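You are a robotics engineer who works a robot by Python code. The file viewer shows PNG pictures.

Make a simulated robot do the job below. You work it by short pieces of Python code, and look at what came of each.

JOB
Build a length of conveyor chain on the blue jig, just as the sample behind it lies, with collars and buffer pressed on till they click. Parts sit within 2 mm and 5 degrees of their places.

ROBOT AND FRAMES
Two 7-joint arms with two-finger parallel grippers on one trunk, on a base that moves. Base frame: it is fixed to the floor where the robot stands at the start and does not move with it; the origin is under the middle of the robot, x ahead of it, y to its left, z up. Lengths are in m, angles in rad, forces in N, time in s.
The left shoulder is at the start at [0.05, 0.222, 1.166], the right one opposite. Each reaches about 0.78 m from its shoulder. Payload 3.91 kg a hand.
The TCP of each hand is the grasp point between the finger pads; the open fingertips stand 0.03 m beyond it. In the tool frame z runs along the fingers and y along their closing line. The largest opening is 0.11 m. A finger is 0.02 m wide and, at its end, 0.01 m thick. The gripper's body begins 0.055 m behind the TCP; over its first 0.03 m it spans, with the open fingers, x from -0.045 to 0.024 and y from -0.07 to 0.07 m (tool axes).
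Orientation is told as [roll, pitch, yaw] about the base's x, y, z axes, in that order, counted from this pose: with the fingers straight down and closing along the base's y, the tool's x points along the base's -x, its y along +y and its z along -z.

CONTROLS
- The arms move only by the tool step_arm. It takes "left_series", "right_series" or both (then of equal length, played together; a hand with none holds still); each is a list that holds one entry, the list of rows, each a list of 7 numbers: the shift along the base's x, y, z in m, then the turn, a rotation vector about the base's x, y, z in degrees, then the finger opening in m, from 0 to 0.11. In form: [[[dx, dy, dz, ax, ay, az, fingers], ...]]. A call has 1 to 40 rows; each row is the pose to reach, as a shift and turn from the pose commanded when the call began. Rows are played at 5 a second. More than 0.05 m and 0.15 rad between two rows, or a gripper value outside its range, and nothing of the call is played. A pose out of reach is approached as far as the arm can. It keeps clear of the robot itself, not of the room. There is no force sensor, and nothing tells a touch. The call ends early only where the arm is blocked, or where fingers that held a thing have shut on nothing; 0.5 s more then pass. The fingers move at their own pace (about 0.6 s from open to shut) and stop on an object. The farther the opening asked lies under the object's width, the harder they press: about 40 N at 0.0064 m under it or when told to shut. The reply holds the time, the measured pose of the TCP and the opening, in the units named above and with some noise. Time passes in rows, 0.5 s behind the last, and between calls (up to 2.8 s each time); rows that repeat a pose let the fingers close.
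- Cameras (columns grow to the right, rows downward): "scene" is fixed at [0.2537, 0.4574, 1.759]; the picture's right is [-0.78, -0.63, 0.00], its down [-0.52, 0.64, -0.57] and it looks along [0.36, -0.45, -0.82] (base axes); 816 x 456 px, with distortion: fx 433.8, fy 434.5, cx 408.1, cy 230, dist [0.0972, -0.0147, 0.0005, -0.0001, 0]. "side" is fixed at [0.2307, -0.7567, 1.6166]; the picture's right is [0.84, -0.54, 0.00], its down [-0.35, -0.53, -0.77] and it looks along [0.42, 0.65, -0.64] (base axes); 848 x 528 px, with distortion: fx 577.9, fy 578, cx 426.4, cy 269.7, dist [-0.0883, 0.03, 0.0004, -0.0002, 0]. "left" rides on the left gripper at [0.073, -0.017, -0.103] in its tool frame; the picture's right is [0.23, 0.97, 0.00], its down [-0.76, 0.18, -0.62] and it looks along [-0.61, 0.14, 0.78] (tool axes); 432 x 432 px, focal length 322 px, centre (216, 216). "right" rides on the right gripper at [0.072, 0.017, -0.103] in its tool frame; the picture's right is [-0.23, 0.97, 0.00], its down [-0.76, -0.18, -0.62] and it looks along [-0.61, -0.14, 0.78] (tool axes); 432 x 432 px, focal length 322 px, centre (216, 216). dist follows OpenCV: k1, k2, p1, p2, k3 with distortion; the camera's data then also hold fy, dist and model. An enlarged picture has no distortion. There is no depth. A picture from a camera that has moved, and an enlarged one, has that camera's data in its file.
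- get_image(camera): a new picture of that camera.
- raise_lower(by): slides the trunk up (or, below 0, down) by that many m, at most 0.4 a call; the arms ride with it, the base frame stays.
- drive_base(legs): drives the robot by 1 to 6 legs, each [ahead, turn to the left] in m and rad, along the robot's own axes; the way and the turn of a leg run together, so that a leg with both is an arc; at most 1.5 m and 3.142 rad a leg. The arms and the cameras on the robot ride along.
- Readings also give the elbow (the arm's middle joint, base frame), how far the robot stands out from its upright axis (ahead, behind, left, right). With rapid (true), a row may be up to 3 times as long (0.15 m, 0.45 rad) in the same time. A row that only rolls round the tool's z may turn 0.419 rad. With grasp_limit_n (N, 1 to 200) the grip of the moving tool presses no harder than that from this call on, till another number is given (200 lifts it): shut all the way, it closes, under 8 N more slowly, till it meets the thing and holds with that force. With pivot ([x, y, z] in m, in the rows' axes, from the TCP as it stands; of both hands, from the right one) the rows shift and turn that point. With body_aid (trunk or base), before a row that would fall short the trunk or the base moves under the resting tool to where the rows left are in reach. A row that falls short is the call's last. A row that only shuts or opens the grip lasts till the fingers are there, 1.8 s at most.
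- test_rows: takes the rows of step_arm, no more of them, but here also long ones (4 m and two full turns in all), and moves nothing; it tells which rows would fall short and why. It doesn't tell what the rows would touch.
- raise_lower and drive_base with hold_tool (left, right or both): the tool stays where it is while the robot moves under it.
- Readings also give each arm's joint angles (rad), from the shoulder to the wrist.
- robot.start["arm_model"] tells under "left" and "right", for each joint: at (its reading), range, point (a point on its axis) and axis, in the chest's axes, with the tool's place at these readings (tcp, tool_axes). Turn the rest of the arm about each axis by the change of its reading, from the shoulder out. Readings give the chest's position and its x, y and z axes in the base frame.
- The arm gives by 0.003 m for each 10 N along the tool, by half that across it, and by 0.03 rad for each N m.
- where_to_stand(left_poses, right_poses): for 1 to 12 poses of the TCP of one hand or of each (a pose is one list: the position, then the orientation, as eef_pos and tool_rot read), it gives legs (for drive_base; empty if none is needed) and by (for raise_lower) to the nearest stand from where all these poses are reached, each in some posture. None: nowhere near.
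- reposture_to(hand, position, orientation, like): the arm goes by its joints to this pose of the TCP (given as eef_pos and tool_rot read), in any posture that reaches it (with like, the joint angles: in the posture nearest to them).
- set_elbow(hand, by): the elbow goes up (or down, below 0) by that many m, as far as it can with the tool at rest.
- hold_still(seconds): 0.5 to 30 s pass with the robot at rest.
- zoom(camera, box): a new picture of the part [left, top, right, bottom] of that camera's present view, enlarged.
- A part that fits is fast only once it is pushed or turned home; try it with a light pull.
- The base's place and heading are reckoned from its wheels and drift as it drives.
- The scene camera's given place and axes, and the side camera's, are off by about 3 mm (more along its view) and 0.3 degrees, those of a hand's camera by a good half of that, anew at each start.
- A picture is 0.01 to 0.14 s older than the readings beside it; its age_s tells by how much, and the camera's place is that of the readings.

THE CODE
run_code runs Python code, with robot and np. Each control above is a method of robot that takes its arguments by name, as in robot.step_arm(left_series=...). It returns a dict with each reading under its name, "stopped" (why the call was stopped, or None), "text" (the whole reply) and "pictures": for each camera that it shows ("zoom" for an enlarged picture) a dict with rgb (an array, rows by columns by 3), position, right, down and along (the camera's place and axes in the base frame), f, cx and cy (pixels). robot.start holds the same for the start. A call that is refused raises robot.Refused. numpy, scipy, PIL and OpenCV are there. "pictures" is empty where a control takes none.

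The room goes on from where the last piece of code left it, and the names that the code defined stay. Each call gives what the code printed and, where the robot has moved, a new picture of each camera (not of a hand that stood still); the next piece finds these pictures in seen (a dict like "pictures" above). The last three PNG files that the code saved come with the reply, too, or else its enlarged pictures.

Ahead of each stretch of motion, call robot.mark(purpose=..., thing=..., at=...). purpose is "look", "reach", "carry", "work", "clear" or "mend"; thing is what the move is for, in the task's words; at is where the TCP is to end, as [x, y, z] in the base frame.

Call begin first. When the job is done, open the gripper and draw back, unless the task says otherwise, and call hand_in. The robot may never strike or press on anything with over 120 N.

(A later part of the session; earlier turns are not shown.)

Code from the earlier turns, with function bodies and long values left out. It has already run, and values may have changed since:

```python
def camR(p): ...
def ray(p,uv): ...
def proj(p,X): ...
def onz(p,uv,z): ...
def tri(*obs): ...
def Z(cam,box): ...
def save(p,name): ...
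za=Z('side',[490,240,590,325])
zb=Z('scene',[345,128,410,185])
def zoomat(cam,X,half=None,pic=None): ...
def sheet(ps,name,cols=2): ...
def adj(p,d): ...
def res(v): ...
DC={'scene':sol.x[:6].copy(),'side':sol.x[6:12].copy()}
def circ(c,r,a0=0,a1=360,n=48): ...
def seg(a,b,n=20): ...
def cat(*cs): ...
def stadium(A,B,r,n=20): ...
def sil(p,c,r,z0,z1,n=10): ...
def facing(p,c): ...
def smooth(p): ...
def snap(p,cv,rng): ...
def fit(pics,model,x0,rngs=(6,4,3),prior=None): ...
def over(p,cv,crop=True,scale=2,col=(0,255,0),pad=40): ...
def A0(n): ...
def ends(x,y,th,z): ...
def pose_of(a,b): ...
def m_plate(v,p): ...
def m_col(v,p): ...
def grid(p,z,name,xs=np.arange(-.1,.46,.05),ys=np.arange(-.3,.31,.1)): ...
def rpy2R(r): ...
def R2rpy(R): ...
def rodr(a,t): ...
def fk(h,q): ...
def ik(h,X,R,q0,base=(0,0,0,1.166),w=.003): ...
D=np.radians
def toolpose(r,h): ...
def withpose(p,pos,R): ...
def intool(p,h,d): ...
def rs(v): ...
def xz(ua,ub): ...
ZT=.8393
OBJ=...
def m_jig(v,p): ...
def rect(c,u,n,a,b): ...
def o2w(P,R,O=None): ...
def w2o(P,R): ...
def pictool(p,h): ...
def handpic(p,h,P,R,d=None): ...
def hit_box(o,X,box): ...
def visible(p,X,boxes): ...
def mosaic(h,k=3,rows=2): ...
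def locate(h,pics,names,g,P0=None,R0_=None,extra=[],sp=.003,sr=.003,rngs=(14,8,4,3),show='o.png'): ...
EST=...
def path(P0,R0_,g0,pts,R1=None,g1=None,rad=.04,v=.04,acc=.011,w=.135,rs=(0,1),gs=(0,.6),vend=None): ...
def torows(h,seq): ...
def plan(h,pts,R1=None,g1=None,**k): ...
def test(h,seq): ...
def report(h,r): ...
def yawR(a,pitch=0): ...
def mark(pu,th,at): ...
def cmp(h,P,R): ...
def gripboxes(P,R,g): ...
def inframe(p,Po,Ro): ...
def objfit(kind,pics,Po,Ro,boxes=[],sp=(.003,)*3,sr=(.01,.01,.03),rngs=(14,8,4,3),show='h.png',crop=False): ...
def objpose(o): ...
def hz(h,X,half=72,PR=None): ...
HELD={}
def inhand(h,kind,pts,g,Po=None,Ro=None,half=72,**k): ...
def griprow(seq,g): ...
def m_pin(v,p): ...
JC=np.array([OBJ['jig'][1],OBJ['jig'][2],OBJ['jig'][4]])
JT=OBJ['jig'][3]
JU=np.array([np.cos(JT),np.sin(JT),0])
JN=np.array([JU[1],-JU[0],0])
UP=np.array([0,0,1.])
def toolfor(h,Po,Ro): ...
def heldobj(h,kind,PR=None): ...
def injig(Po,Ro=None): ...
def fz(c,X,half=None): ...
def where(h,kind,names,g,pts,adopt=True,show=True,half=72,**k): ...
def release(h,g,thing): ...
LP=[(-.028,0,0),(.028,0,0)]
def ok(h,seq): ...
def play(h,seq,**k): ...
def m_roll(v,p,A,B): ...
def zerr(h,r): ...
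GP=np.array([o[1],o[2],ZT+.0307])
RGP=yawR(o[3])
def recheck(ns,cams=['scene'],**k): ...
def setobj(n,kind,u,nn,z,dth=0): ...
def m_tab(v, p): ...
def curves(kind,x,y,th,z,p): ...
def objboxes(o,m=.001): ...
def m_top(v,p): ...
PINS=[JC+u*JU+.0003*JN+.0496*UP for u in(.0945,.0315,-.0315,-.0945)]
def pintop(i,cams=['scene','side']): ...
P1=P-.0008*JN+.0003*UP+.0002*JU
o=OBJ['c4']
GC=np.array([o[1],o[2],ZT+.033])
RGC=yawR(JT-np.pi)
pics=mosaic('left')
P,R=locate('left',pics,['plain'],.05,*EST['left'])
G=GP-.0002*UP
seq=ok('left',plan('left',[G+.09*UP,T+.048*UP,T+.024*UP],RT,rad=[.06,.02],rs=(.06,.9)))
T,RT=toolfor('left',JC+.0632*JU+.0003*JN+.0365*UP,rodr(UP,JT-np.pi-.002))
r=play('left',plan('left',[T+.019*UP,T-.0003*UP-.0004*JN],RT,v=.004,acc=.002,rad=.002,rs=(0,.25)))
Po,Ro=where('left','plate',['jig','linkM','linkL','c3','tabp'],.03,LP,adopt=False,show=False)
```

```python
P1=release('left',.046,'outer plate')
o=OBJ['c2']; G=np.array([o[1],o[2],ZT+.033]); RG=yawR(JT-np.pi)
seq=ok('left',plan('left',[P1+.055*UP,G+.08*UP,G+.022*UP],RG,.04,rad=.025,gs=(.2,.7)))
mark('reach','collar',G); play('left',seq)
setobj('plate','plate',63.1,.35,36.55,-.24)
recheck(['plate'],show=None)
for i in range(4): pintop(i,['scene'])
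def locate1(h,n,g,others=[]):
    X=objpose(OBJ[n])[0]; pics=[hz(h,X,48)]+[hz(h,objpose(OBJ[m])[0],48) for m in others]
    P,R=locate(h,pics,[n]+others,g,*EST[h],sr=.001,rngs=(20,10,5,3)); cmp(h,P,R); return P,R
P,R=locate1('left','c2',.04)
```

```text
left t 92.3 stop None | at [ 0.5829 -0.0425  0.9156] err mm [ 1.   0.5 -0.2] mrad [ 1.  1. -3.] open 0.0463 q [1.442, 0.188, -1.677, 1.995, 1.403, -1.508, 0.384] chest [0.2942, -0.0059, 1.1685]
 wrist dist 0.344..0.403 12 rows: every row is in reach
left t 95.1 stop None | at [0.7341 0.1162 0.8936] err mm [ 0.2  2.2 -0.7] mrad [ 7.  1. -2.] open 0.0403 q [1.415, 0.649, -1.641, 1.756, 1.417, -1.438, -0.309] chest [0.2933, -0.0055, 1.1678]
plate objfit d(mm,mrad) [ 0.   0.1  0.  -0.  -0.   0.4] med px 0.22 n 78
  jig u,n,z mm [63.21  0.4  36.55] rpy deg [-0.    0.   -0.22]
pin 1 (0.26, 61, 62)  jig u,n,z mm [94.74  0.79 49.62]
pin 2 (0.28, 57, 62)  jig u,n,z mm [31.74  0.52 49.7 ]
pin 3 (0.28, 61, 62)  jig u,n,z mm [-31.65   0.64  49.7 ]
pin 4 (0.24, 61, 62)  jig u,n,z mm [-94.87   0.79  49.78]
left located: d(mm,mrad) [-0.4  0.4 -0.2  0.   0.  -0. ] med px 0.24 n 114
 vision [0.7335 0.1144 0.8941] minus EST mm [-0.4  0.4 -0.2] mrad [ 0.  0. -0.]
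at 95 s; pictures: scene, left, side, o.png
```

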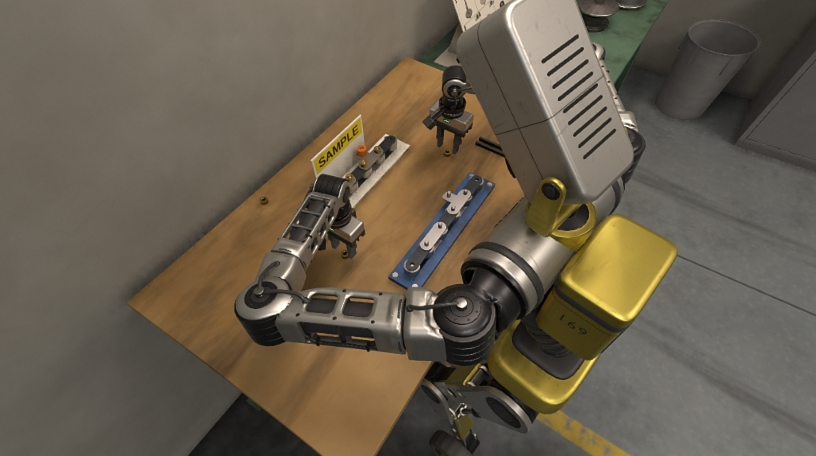

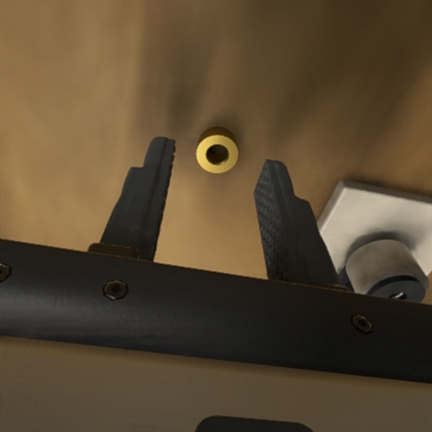

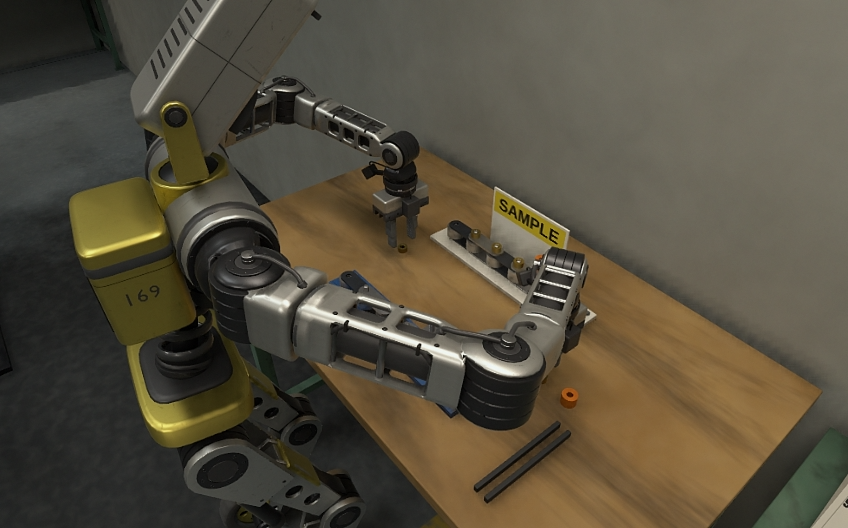

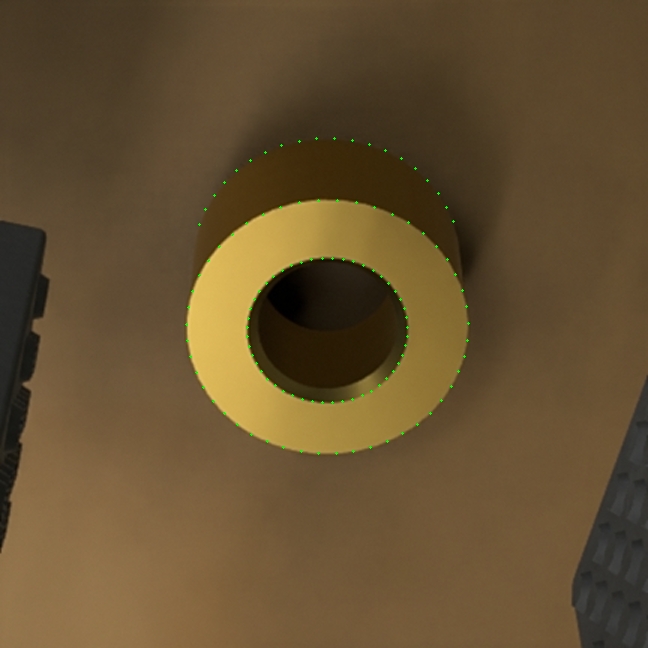

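```python
sp_=[adj(za,DC['side']),adj(zb,DC['scene'])]
for X in [(.863,-.0466,.9013),(.8694,-.1092,.9011),(.8754,-.1727,.9015)]:
    a1,q1=fit(sp_,lambda v,p:circ(v,.00345,n=30),X,rngs=(3,2)); a2,q2=fit(sp_,lambda v,p:circ(v,.0105),a1-.002*UP,rngs=(4,3)); print('sample pin',a1,q1,'collar',a2,q2)
a3,q=fit(sp_,lambda v,p:circ(v,.0135),(.9031,-.1371,.9085),rngs=(6,3)); print('sample buffer',a3,q)
a4,q=fit(sp_,lambda v,p:stadium(*ends(*v),.015),(.8724,-.141,JT,.8883),rngs=(4,3)); print('sample plate',a4,q)
PINS[0]=JC+.09485*JU+.0006*JN+.04962*UP; PINS[1]=JC+.03185*JU+.00033*JN+.0497*UP; setobj('pinL','pin',63.35,.47,.65,-.24); setobj('plate','plate',63.3,.25,36.55,-.22)
EST['left']=(P,R)
r=play('left',ok('left',griprow(plan('left',[G],RG,.035,acc=.005),0.0)),grasp_limit_n=200); assert .017<r['left_opening']<.023
CP=[(0,0,-.003)]
o=OBJ.pop('c2'); inhand('left','col',CP,.021,*objpose(o),half=48,sr=(.005,.005,1e-5))
T,RT=toolfor('left',PINS[0]-.0021*UP,np.eye(3))
seq=ok('left',plan('left',[G+.085*UP,T+.045*UP,T+.019*UP],RT,rad=[.05,.02]))
mark('carry','collar',T); play('left',seq)
Po,Ro=where('left','col',['jig','linkL','plate','c3'],.021,CP,half=48,sr=(.005,.005,1e-5))
injig(*objfit('col',[fz('scene',Po),fz('side',Po)],Po,Ro,gripboxes(*EST['left'],.021),sr=(.003,.003,1e-5),rngs=(4,3),crop=True,show='f.png'))
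```

```text
sample pin [ 0.8636 -0.0464  0.902 ] (0.4, 60, 60) collar [ 0.8635 -0.0464  0.9004] (0.21, 88, 96)
sample pin [ 0.87   -0.1091  0.902 ] (0.38, 56, 60) collar [ 0.8698 -0.109   0.9004] (0.16, 84, 96)
sample pin [ 0.8763 -0.1718  0.902 ] (0.35, 51, 60) collar [ 0.8761 -0.1718  0.9004] (0.21, 86, 96)
sample buffer [ 0.9038 -0.1373  0.9094] (0.23, 96, 96)
sample plate [ 0.8729 -0.1404  1.6711  0.8893] (0.25, 138, 160)
 wrist dist 0.404..0.409 6 rows: every row is in reach
left t 96.8 stop None | at [0.7356 0.1148 0.8723] err mm [ 1.7  0.8 -0. ] mrad [ 8.  3. -2.] open 0.0196 q [1.374, 0.637, -1.658, 1.73, 1.379, -1.403, -0.312] chest [0.2933, -0.0056, 1.1678]
 objfit d(mm,mrad) [-0.2  0.5  0.  -1.4  0.2  0. ] med px 0.25 n 100
 in tool mm [ 0.51 -0.12 21.97] world [0.7337 0.1145 0.8503] rpy deg [-0.08  0.01 -0.  ]
 wrist dist 0.322..0.407 11 rows: every row is in reach
left t 99.6 stop None | at [ 0.5791 -0.0121  0.942 ] err mm [-0.5 -0.4  0.6] mrad [ 3.  1. -2.] open 0.0196 q [1.497, 0.291, -1.628, 2.108, 1.473, -1.545, 0.391] chest [0.293, -0.0064, 1.1647]
left located: d(mm,mrad) [-0.8 -0.5  0.7  0.2  1.6 -3. ] med px 0.25 n 263
 vision [ 0.5788 -0.0122  0.9421] minus EST mm [-0.8 -0.5  0.7] mrad [ 0.2  1.6 -3. ]
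 objfit d(mm,mrad) [ 0.1 -0.3 -0.5 -1.7 -0.1  0. ] med px 0.29 n 96
 in tool mm [ 0.23 -0.06 22.43] world [ 0.5786 -0.0119  0.9196] rpy deg [-0.09  0.08 -0.17]
  jig u,n,z mm [94.14 -0.24 66.75] rpy deg [ -0.09   0.08 -95.88]
 objfit d(mm,mrad) [-0.2 -0.3  0.4  0.   0.  -0. ] med px 0.45 n 138
  jig u,n,z mm [93.89 -0.42 67.14] rpy deg [ -0.09   0.08 -95.88]
at 100 s; pictures: scene, left, side, o.png, h.png, f.png
```

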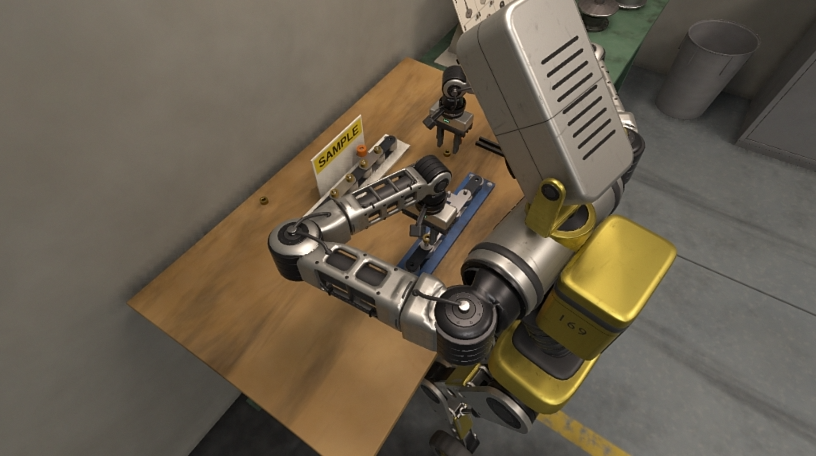

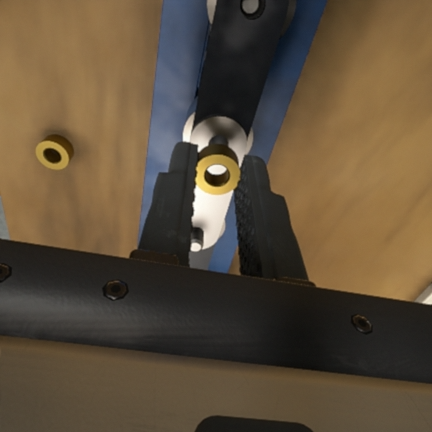

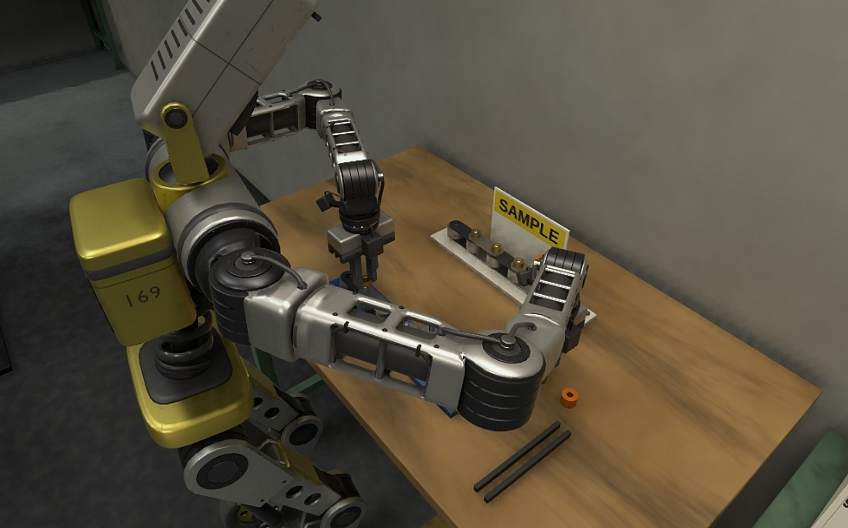

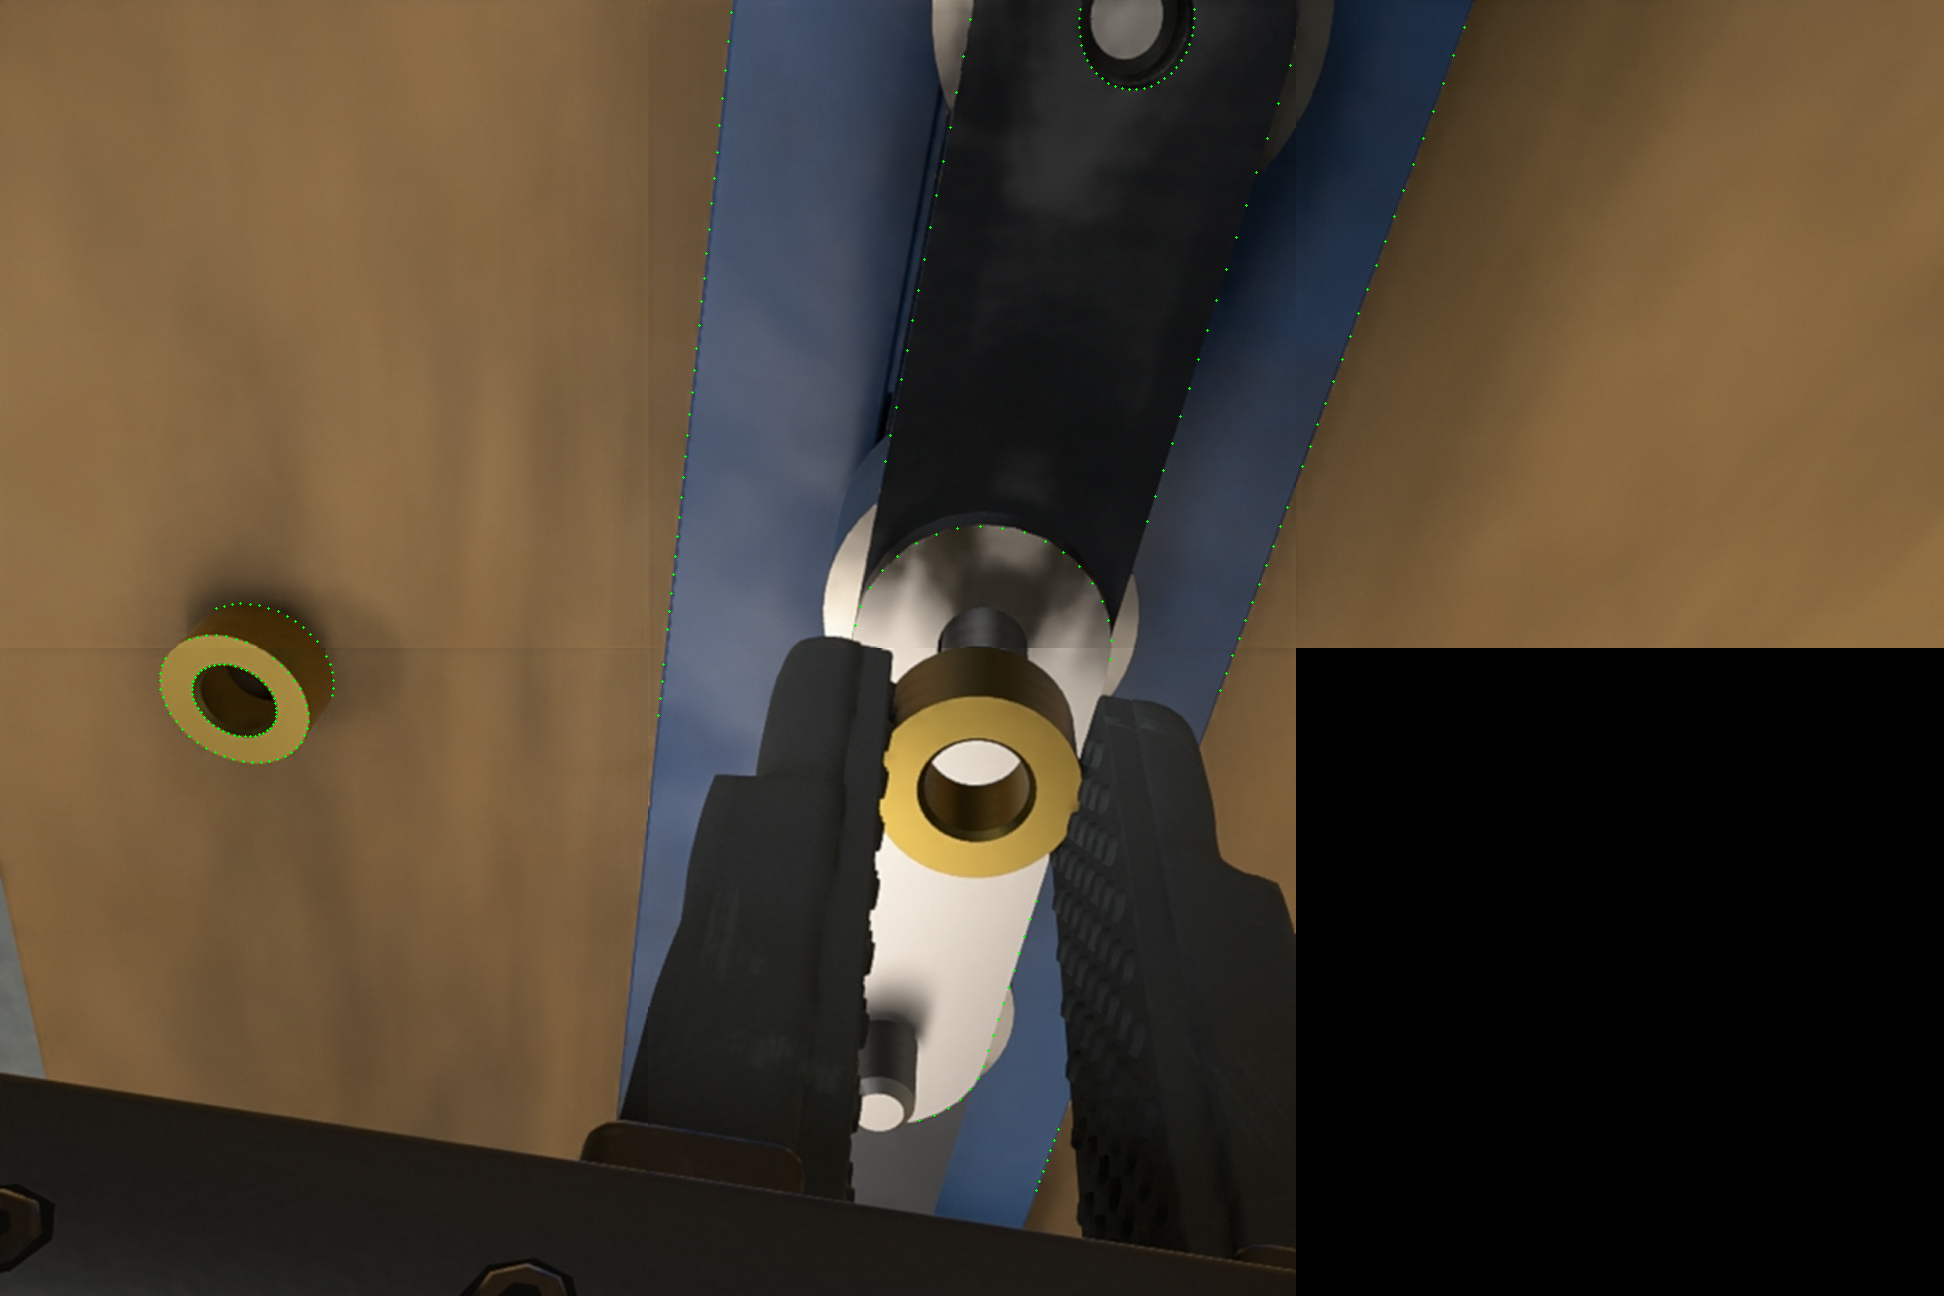

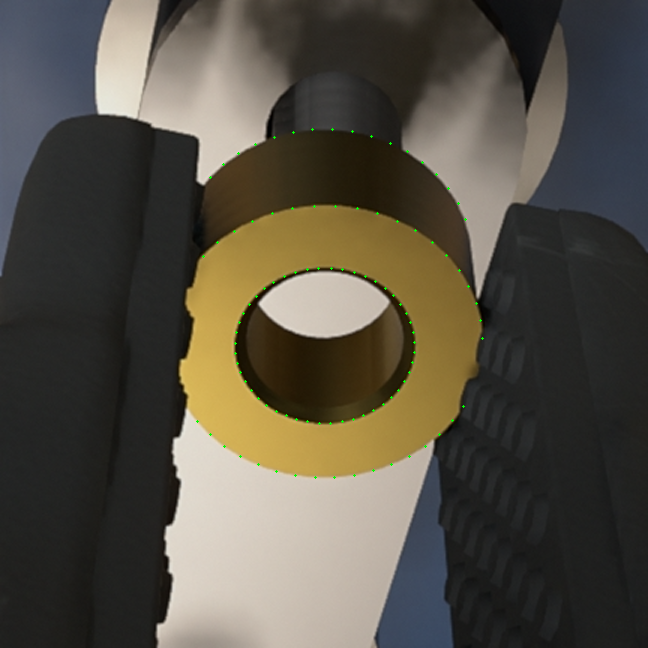

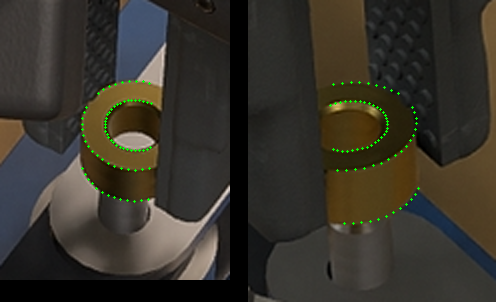

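```python
HELD['left']=(np.array([.0002,-.0001,.0222]),HELD['left'][1])
def upright(h):
    Ro=EST[h][1]@HELD[h][1]; return rodr(UP,np.arctan2(Ro[1,0],Ro[0,0]))
T,RT=toolfor('left',PINS[0]-.0021*UP-.0001*JN,upright('left'))
mark('work','collar',T)
r=play('left',plan('left',[T+.015*UP,T-.0005*UP],RT,v=.004,acc=.002,rad=.002,rs=(0,.25)))
def seat(h,kind,names,g,cams=['scene','side'],half=48,show=False):
    Po,Ro=where(h,kind,names,g,CP,half=half,sr=(.01,.01,1e-5),adopt=False,show=show)
    if cams: injig(*objfit(kind,[fz(c,Po) for c in cams],Po,Ro,gripboxes(*toolfor(h,Po,Ro),g),sp=(.003,.003,.003) if len(cams)>1 else (.0002,.0002,.003),sr=(.003,.003,1e-5),rngs=(4,3),crop=True,show='f.png'))
    return Po,Ro
seat('left','col',['jig','linkL','plate','c3'],.021)
```

```text
left t 101.4 stop None | at [ 0.5799 -0.0109  0.9225] err mm [0.4 0.5 0.4] mrad [1. 1. 1.] open 0.0196 q [1.463, 0.295, -1.667, 2.098, 1.421, -1.518, 0.382] chest [0.2929, -0.0065, 1.1647]
left located: d(mm,mrad) [ 0.3  0.   0.9 -1.2  1.4  0.2] med px 0.23 n 251
 vision [ 0.5798 -0.0114  0.923 ] minus EST mm [0.3 0.  0.9] mrad [-1.2  1.4  0.2]
 objfit d(mm,mrad) [-0.   0.2  0.1 -0.3  0.1  0. ] med px 0.24 n 97
 in tool mm [ 0.42 -0.1  22.14] world [ 0.5796 -0.011   0.9009] rpy deg [-0.09  0.09 -0.16]
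  jig u,n,z mm [95.02  0.81 47.97] rpy deg [ -0.09   0.09 -95.87]
 objfit d(mm,mrad) [ 0.2 -0.3  0.2 -0.2  0.   0. ] med px 0.32 n 134
  jig u,n,z mm [94.75  0.93 48.18] rpy deg [ -0.1    0.09 -95.87]
at 101 s; pictures: scene, left, side, h.png, f.png
```

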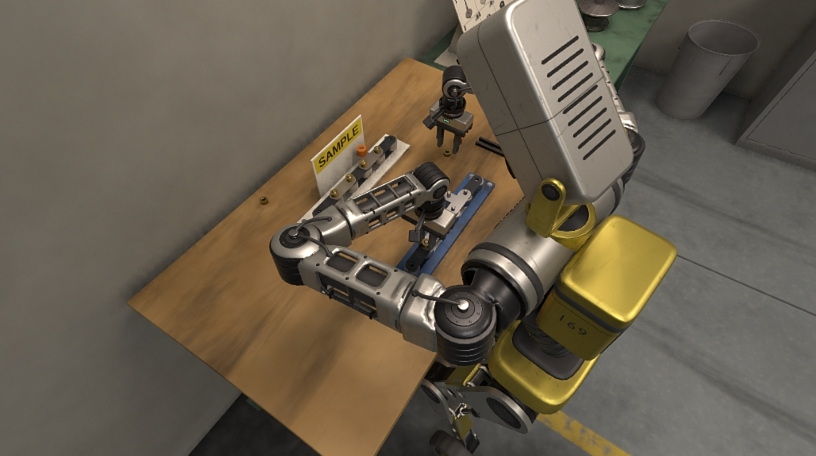

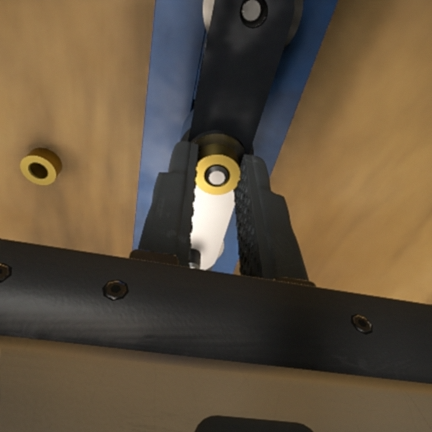

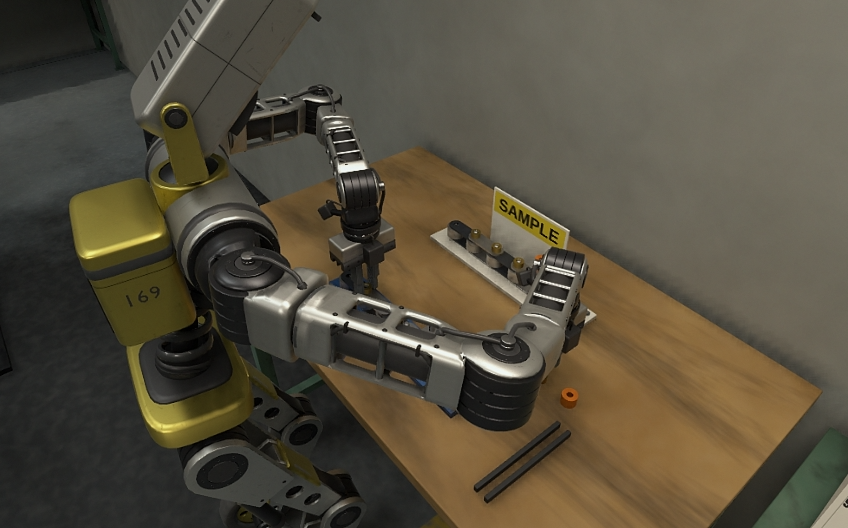

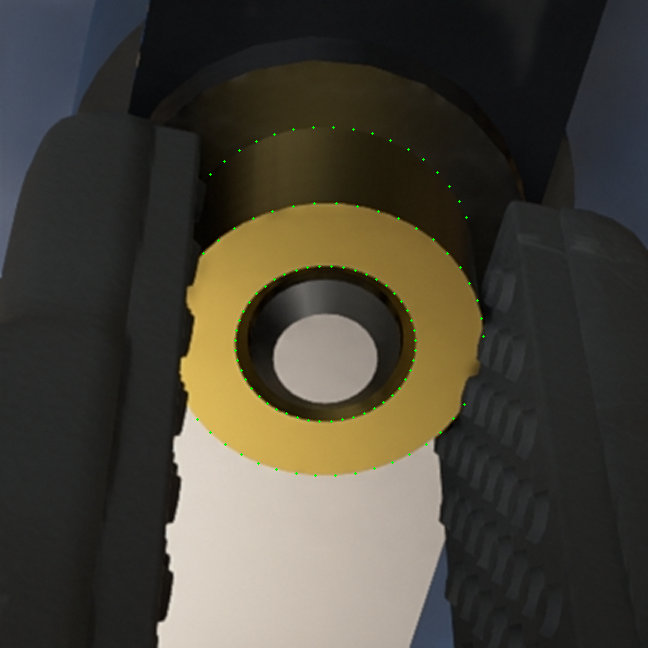

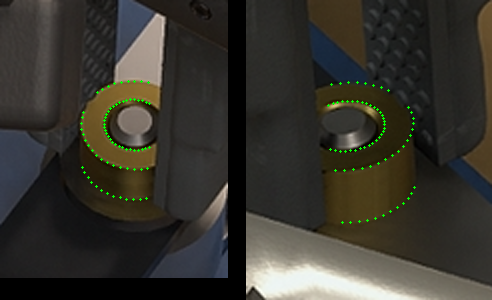

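```python
def proud(h,z0=.002,r=.00345):
    P,R=EST[h]; Po,Ro=P+R@HELD[h][0],R@HELD[h][1]; p=inframe(handpic(hz(h,Po,48),h,P,R),Po,Ro)
    x,q=fit([p],lambda v,p:circ([0,0,v[0]],r,n=40),[z0],rngs=(12,6,3)); print('  pin top above part top mm',(x*1000).round(2),q); return x[0]
proud('left')
r=play('left',plan('left',[T-.0075*UP],v=.003,acc=.002))
seat('left','col',['jig','linkL','plate','c3'],.021); proud('left')
```

```text
pin top above part top mm [1.72] (0.25, 40, 40)
left t 102.3 stop None | at [ 0.5799 -0.0108  0.9224] err mm [0.4 0.6 7.3] mrad [-1.  0.  0.] open 0.0196 q [1.461, 0.297, -1.667, 2.096, 1.417, -1.518, 0.379] chest [0.2926, -0.0068, 1.1661]
left located: d(mm,mrad) [-0.3  0.6  3.1  0.1  0.8 -1.4] med px 1.03 n 69
 vision [ 0.5791 -0.0108  0.9182] minus EST mm [-0.3  0.6  3.1] mrad [ 0.1  0.8 -1.4]
 objfit d(mm,mrad) [ 0.  -0.1 -0.1 -0.5 -0.4  0. ] med px 0.25 n 97
 in tool mm [ 0.35 -0.09 22.25] world [ 0.579  -0.0104  0.896 ] rpy deg [-0.04  0.03 -0.26]
  jig u,n,z mm [95.67  0.25 43.09] rpy deg [ -0.04   0.03 -95.96]
 objfit d(mm,mrad) [ 0.9  0.7 -0.7  0.1  0.  -0. ] med px 0.85 n 79
  jig u,n,z mm [96.32  1.18 42.41] rpy deg [ -0.03   0.03 -95.96]
  pin top above part top mm [1.76] (0.25, 40, 40)
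at 102 s; pictures: scene, side, h.png, f.png
```

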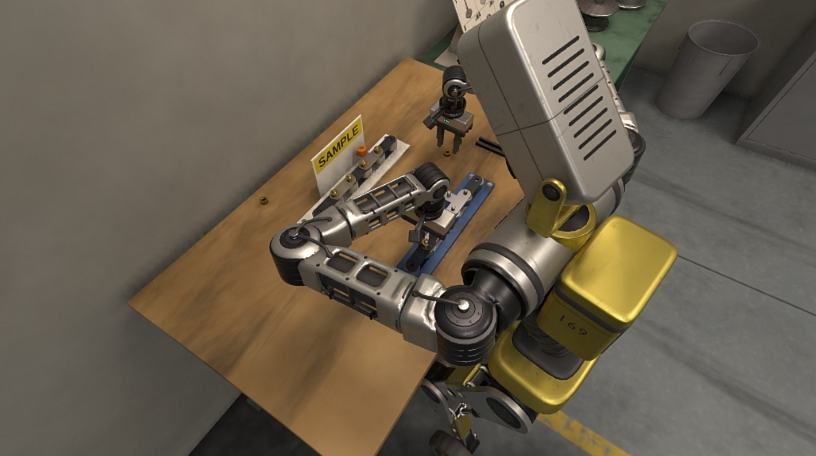

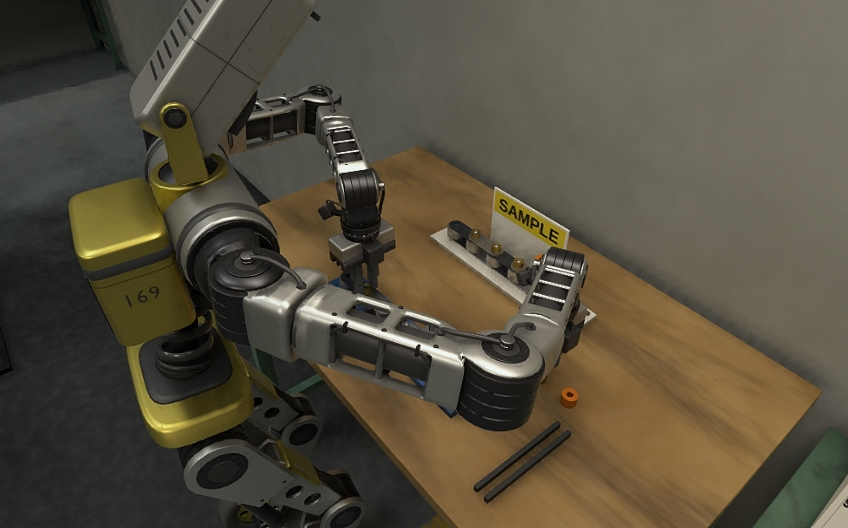

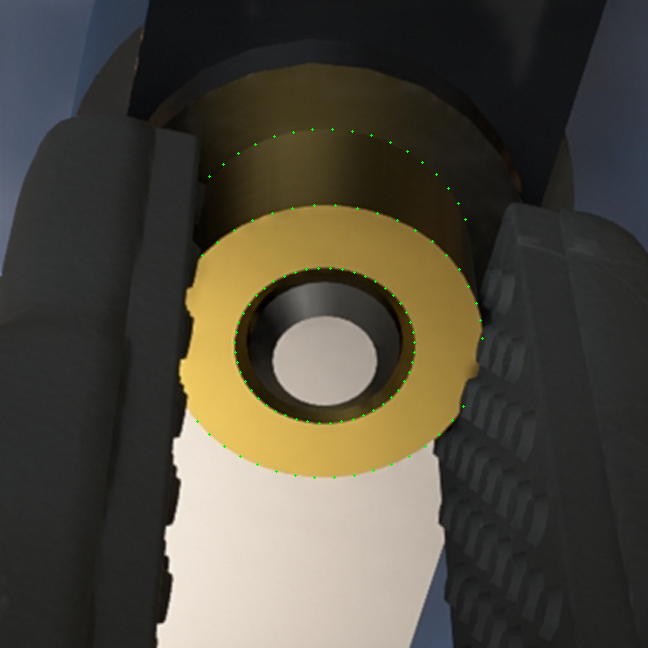

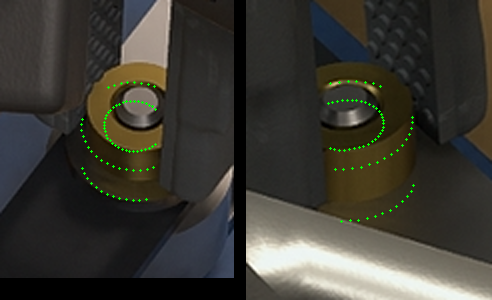

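```python
HOME=(T+.0004*UP,RT)
def seat(h,kind,names,g,cams=['scene','side'],half=48,show=False,guess=None):
    keep=EST[h]; EST[h]=guess or keep
    Po,Ro=where(h,kind,names,g,CP,half=half,sr=(.01,.01,1e-5),adopt=False,show=show); EST[h]=keep
    if cams: injig(*objfit(kind,[fz(c,Po) for c in cams],Po,Ro,gripboxes(*toolfor(h,Po,Ro),g),sp=(.003,.003,.003) if len(cams)>1 else (.0002,.0002,.003),sr=(.003,.003,1e-5),rngs=(4,3),crop=True,show='f.png'))
    return Po,Ro
r=play('left',plan('left',[HOME[0]+.002*UP],v=.004,acc=.003))
seat('left','col',['jig','c3'],.021,guess=(HOME[0]+.001*UP,RT)); proud('left',.001)
```

```text
left t 103.3 stop None | at [ 0.58   -0.0109  0.9225] err mm [ 0.5  0.5 -2.5] mrad [1. 1. 1.] open 0.0196 q [1.463, 0.297, -1.663, 2.098, 1.421, -1.52, 0.38] chest [0.2932, -0.0057, 1.1653]
left located: d(mm,mrad) [ 0.4 -0.3 -1.  -1.   1.3 -1.3] med px 0.25 n 169
 vision [ 0.5798 -0.0117  0.923 ] minus EST mm [ 0.4 -0.3 -1. ] mrad [-1.   1.3 -1.3]
 objfit d(mm,mrad) [ 0.  -0.  -0.  -0.6 -0.4  0. ] med px 0.25 n 97
 in tool mm [ 0.32 -0.08 22.3 ] world [ 0.5796 -0.0113  0.9007] rpy deg [-0.14  0.04 -0.25]
  jig u,n,z mm [94.62  0.82 47.83] rpy deg [ -0.14   0.04 -95.95]
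 objfit d(mm,mrad) [ 0.1  0.1  0.1 -0.1  0.1 -0. ] med px 0.28 n 127
  jig u,n,z mm [94.67  0.92 47.94] rpy deg [ -0.14   0.04 -95.95]
  pin top above part top mm [1.74] (0.25, 40, 40)
at 103 s; pictures: scene, side, h.png, f.png
```

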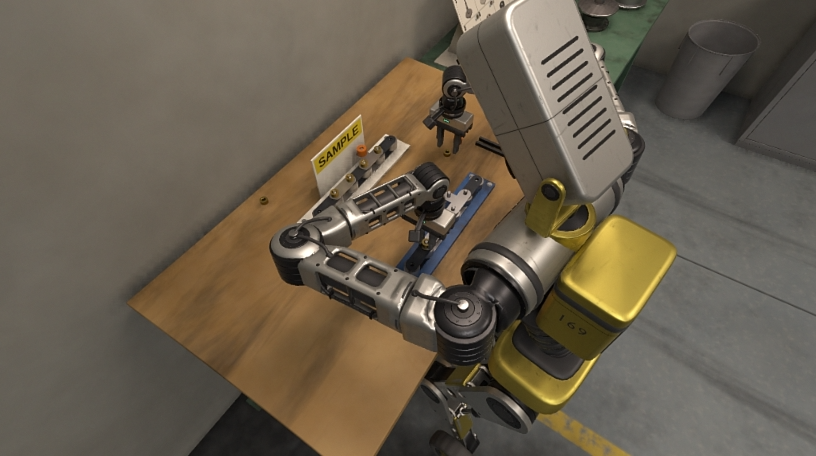

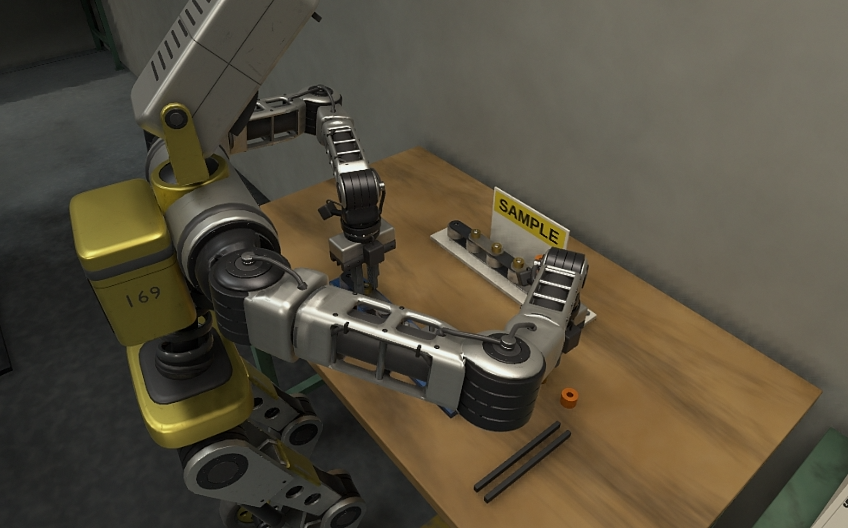

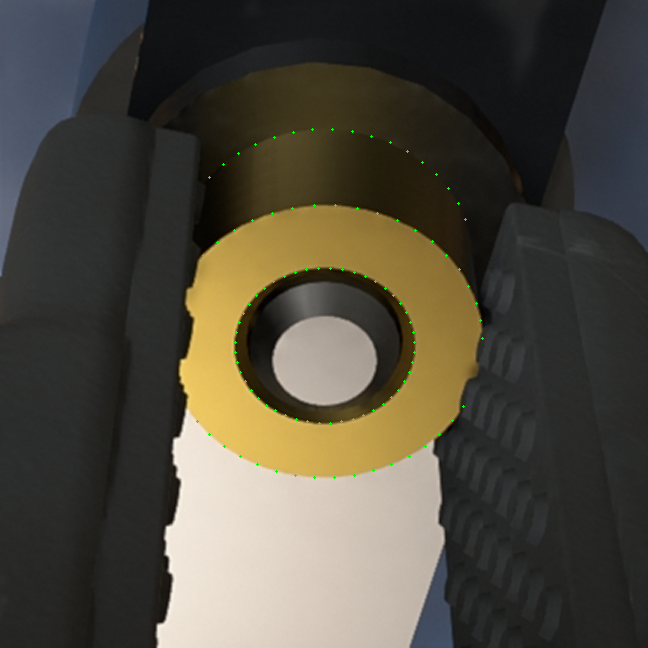

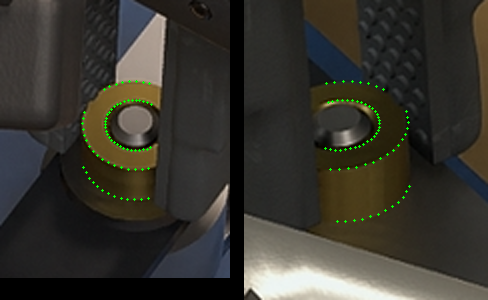

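```python
r=play('left',[(HOME[0]+.0035*UP,RT,0.)])
seat('left','col',['jig','c3'],.021,guess=(HOME[0]+.001*UP,RT)); proud('left',.001)
```

```text
left t 103.8 stop None | at [ 0.5801 -0.0107  0.9227] err mm [ 0.6  0.7 -3.8] mrad [3. 4. 0.] open 0.0196 q [1.463, 0.295, -1.665, 2.098, 1.422, -1.522, 0.382] chest [0.2935, -0.0057, 1.1655]
left located: d(mm,mrad) [ 0.4 -0.1 -0.9 -0.5  0.9 -0.6] med px 0.24 n 168
 vision [ 0.5798 -0.0115  0.9231] minus EST mm [ 0.4 -0.1 -0.9] mrad [-0.5  0.9 -0.6]
 objfit d(mm,mrad) [-0.   0.   0.  -0.9 -0.4  0. ] med px 0.25 n 97
 in tool mm [ 0.34 -0.08 22.27] world [ 0.5797 -0.0111  0.9009] rpy deg [-0.16 -0.01 -0.21]
  jig u,n,z mm [94.88  0.85 47.98] rpy deg [ -0.16  -0.01 -95.91]
 objfit d(mm,mrad) [ 0.2  0.1  0.1 -0.1  0.1 -0. ] med px 0.27 n 129
  jig u,n,z mm [94.93  1.01 48.03] rpy deg [ -0.17  -0.01 -95.91]
  pin top above part top mm [1.73] (0.24, 40, 40)
at 104 s; pictures: scene, side, h.png, f.png
```

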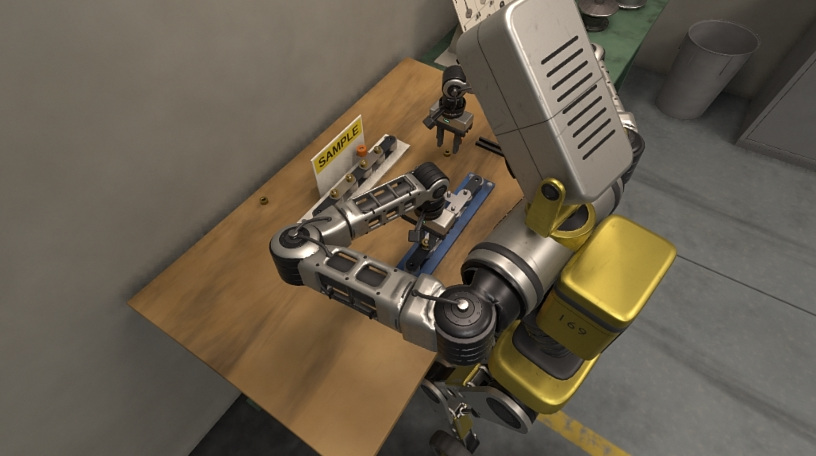

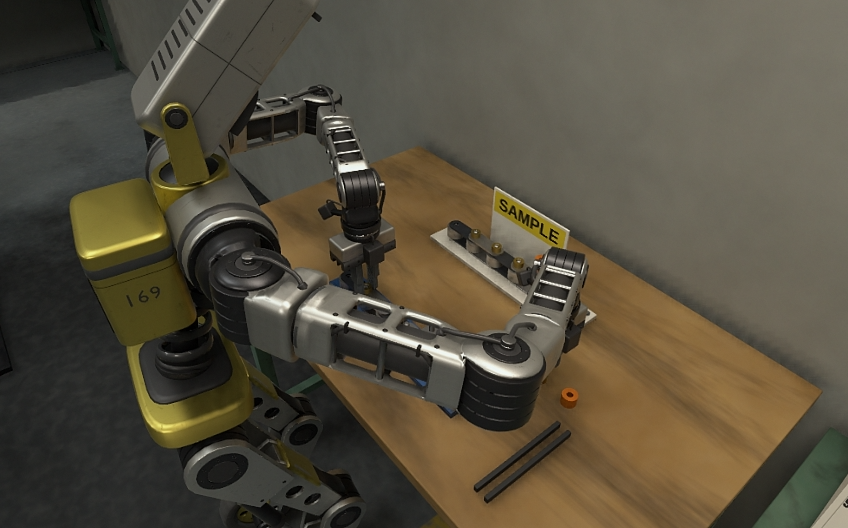

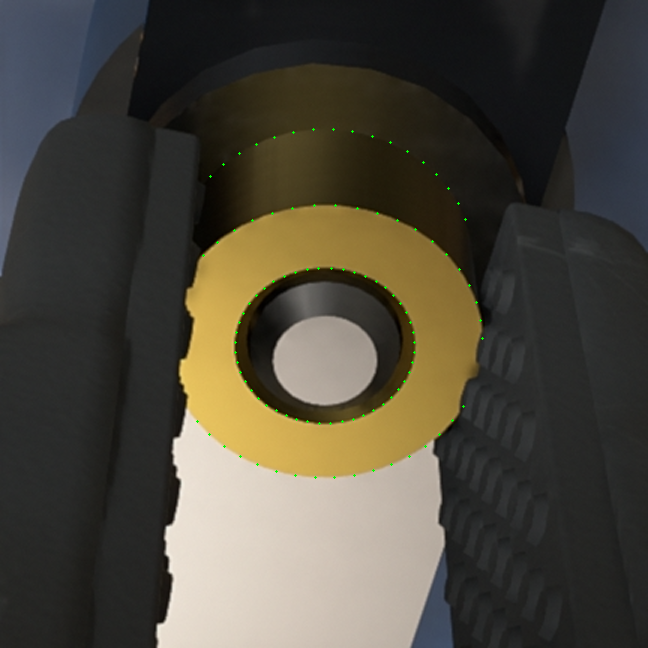

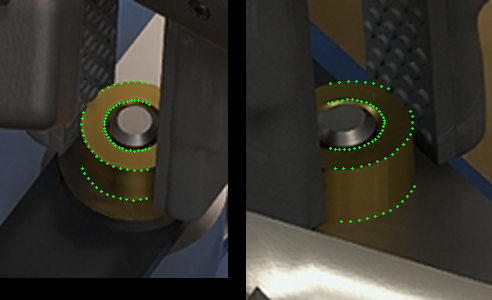

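```python
p=A0('c1')[0]; print([onz(p,uv,ZT) for uv in [(50,452),(300,228),(555,0)]])
def tiltgrasp(c,psi,th):
    R=yawR(psi,-th); f=np.array([np.cos(psi),np.sin(psi),0]); corner=np.array([c[0],c[1],ZT+.0013])-.002*f
    return corner-R@np.array([.01,0,.03]),R
G,RG=tiltgrasp(objpose(OBJ['c1'])[0],D(-14),D(38)); print(G,'cam',G+RG@np.array([.075,-.017,-.103]))
P1=EST['left'][0]
seq=ok('left',plan('left',[P1+.06*UP,G+[-.04,.01,.10],G+[-.008,.002,.024]],RG,.04,rad=[.03,.06],rs=(.08,.9)))
c3=objpose(OBJ['c3'])[0]; G3=np.array([c3[0],c3[1],ZT+.033])
for yw in(-84,-120):
    test('left',plan('left',[P1+.05*UP,G3+.07*UP,G3],yawR(D(yw)),.04,rad=.025))
```

```text
[array([1.0453, 0.3006, 0.8393]), array([1.0604, 0.1545, 0.8393]), array([ 1.0777, -0.0149,  0.8393])]
[1.0061 0.1308 0.8704] cam [0.8831 0.144  0.9054]
 wrist dist 0.322..0.549 18 rows: every row is in reach
10 rows: every row is in reach
10 rows: every row is in reach
at 104 s; pictures: scene, side
```

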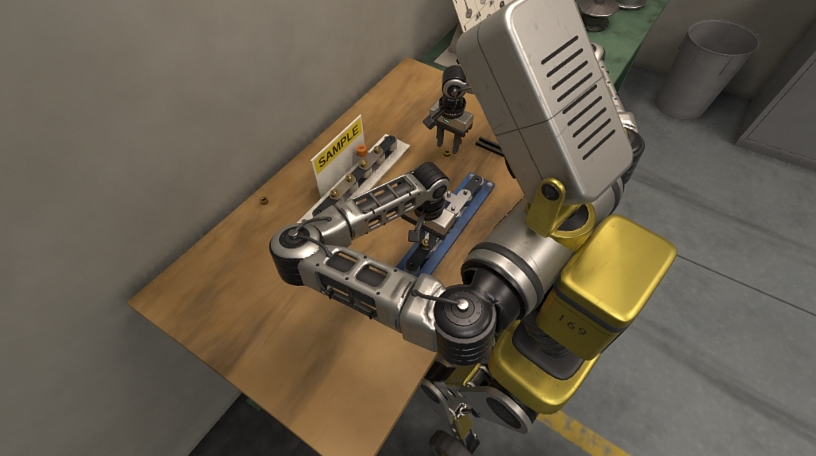

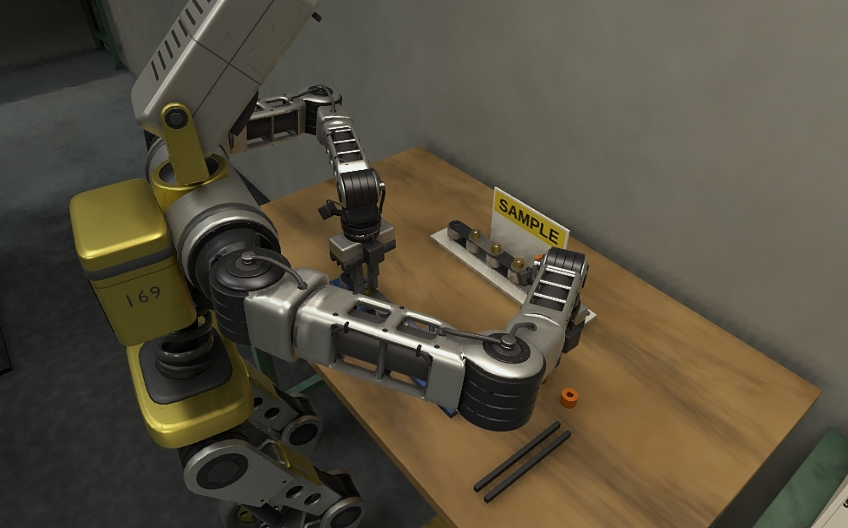

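```python
def letgo(h,g,thing,home):
    P1=home[0]+.0008*UP; mark('clear',thing,P1+.04*UP); play(h,[(P1,home[1],0.),(P1,home[1],g)]); return P1
setobj('k1','col',94.8,.8,47.9)
P1=letgo('left',.036,'collar',HOME)
G=G3; RG=yawR(JT-np.pi)
seq=ok('left',plan('left',[P1+.042*UP,G+.085*UP,G+.022*UP],RG,.04,rad=[.02,.04]))
mark('reach','collar',G); play('left',seq)
P,R=locate1('left','c3',.04)
```

```text
left t 104.7 stop None | at [ 0.5808 -0.0105  0.9233] err mm [ 1.3  0.9 -0.5] mrad [5. 2. 0.] open 0.0358 q [1.463, 0.293, -1.663, 2.096, 1.422, -1.524, 0.38] chest [0.2932, -0.0054, 1.1657]
 wrist dist 0.313..0.325 9 rows: every row is in reach
left t 106.8 stop None | at [ 0.4838 -0.0714  0.8933] err mm [ 1.3  0.4 -1. ] mrad [ 8. -1.  1.] open 0.0407 q [1.395, -0.047, -1.768, 2.098, 1.328, -1.506, 0.742] chest [0.2932, -0.0055, 1.1656]
left located: d(mm,mrad) [ 0.8 -0.3 -0.4  0.1 -0.  -0. ] med px 0.24 n 113
 vision [ 0.4833 -0.0721  0.8939] minus EST mm [ 0.8 -0.3 -0.4] mrad [ 0.1 -0.  -0. ]
at 107 s; pictures: scene, left, side, o.png
```

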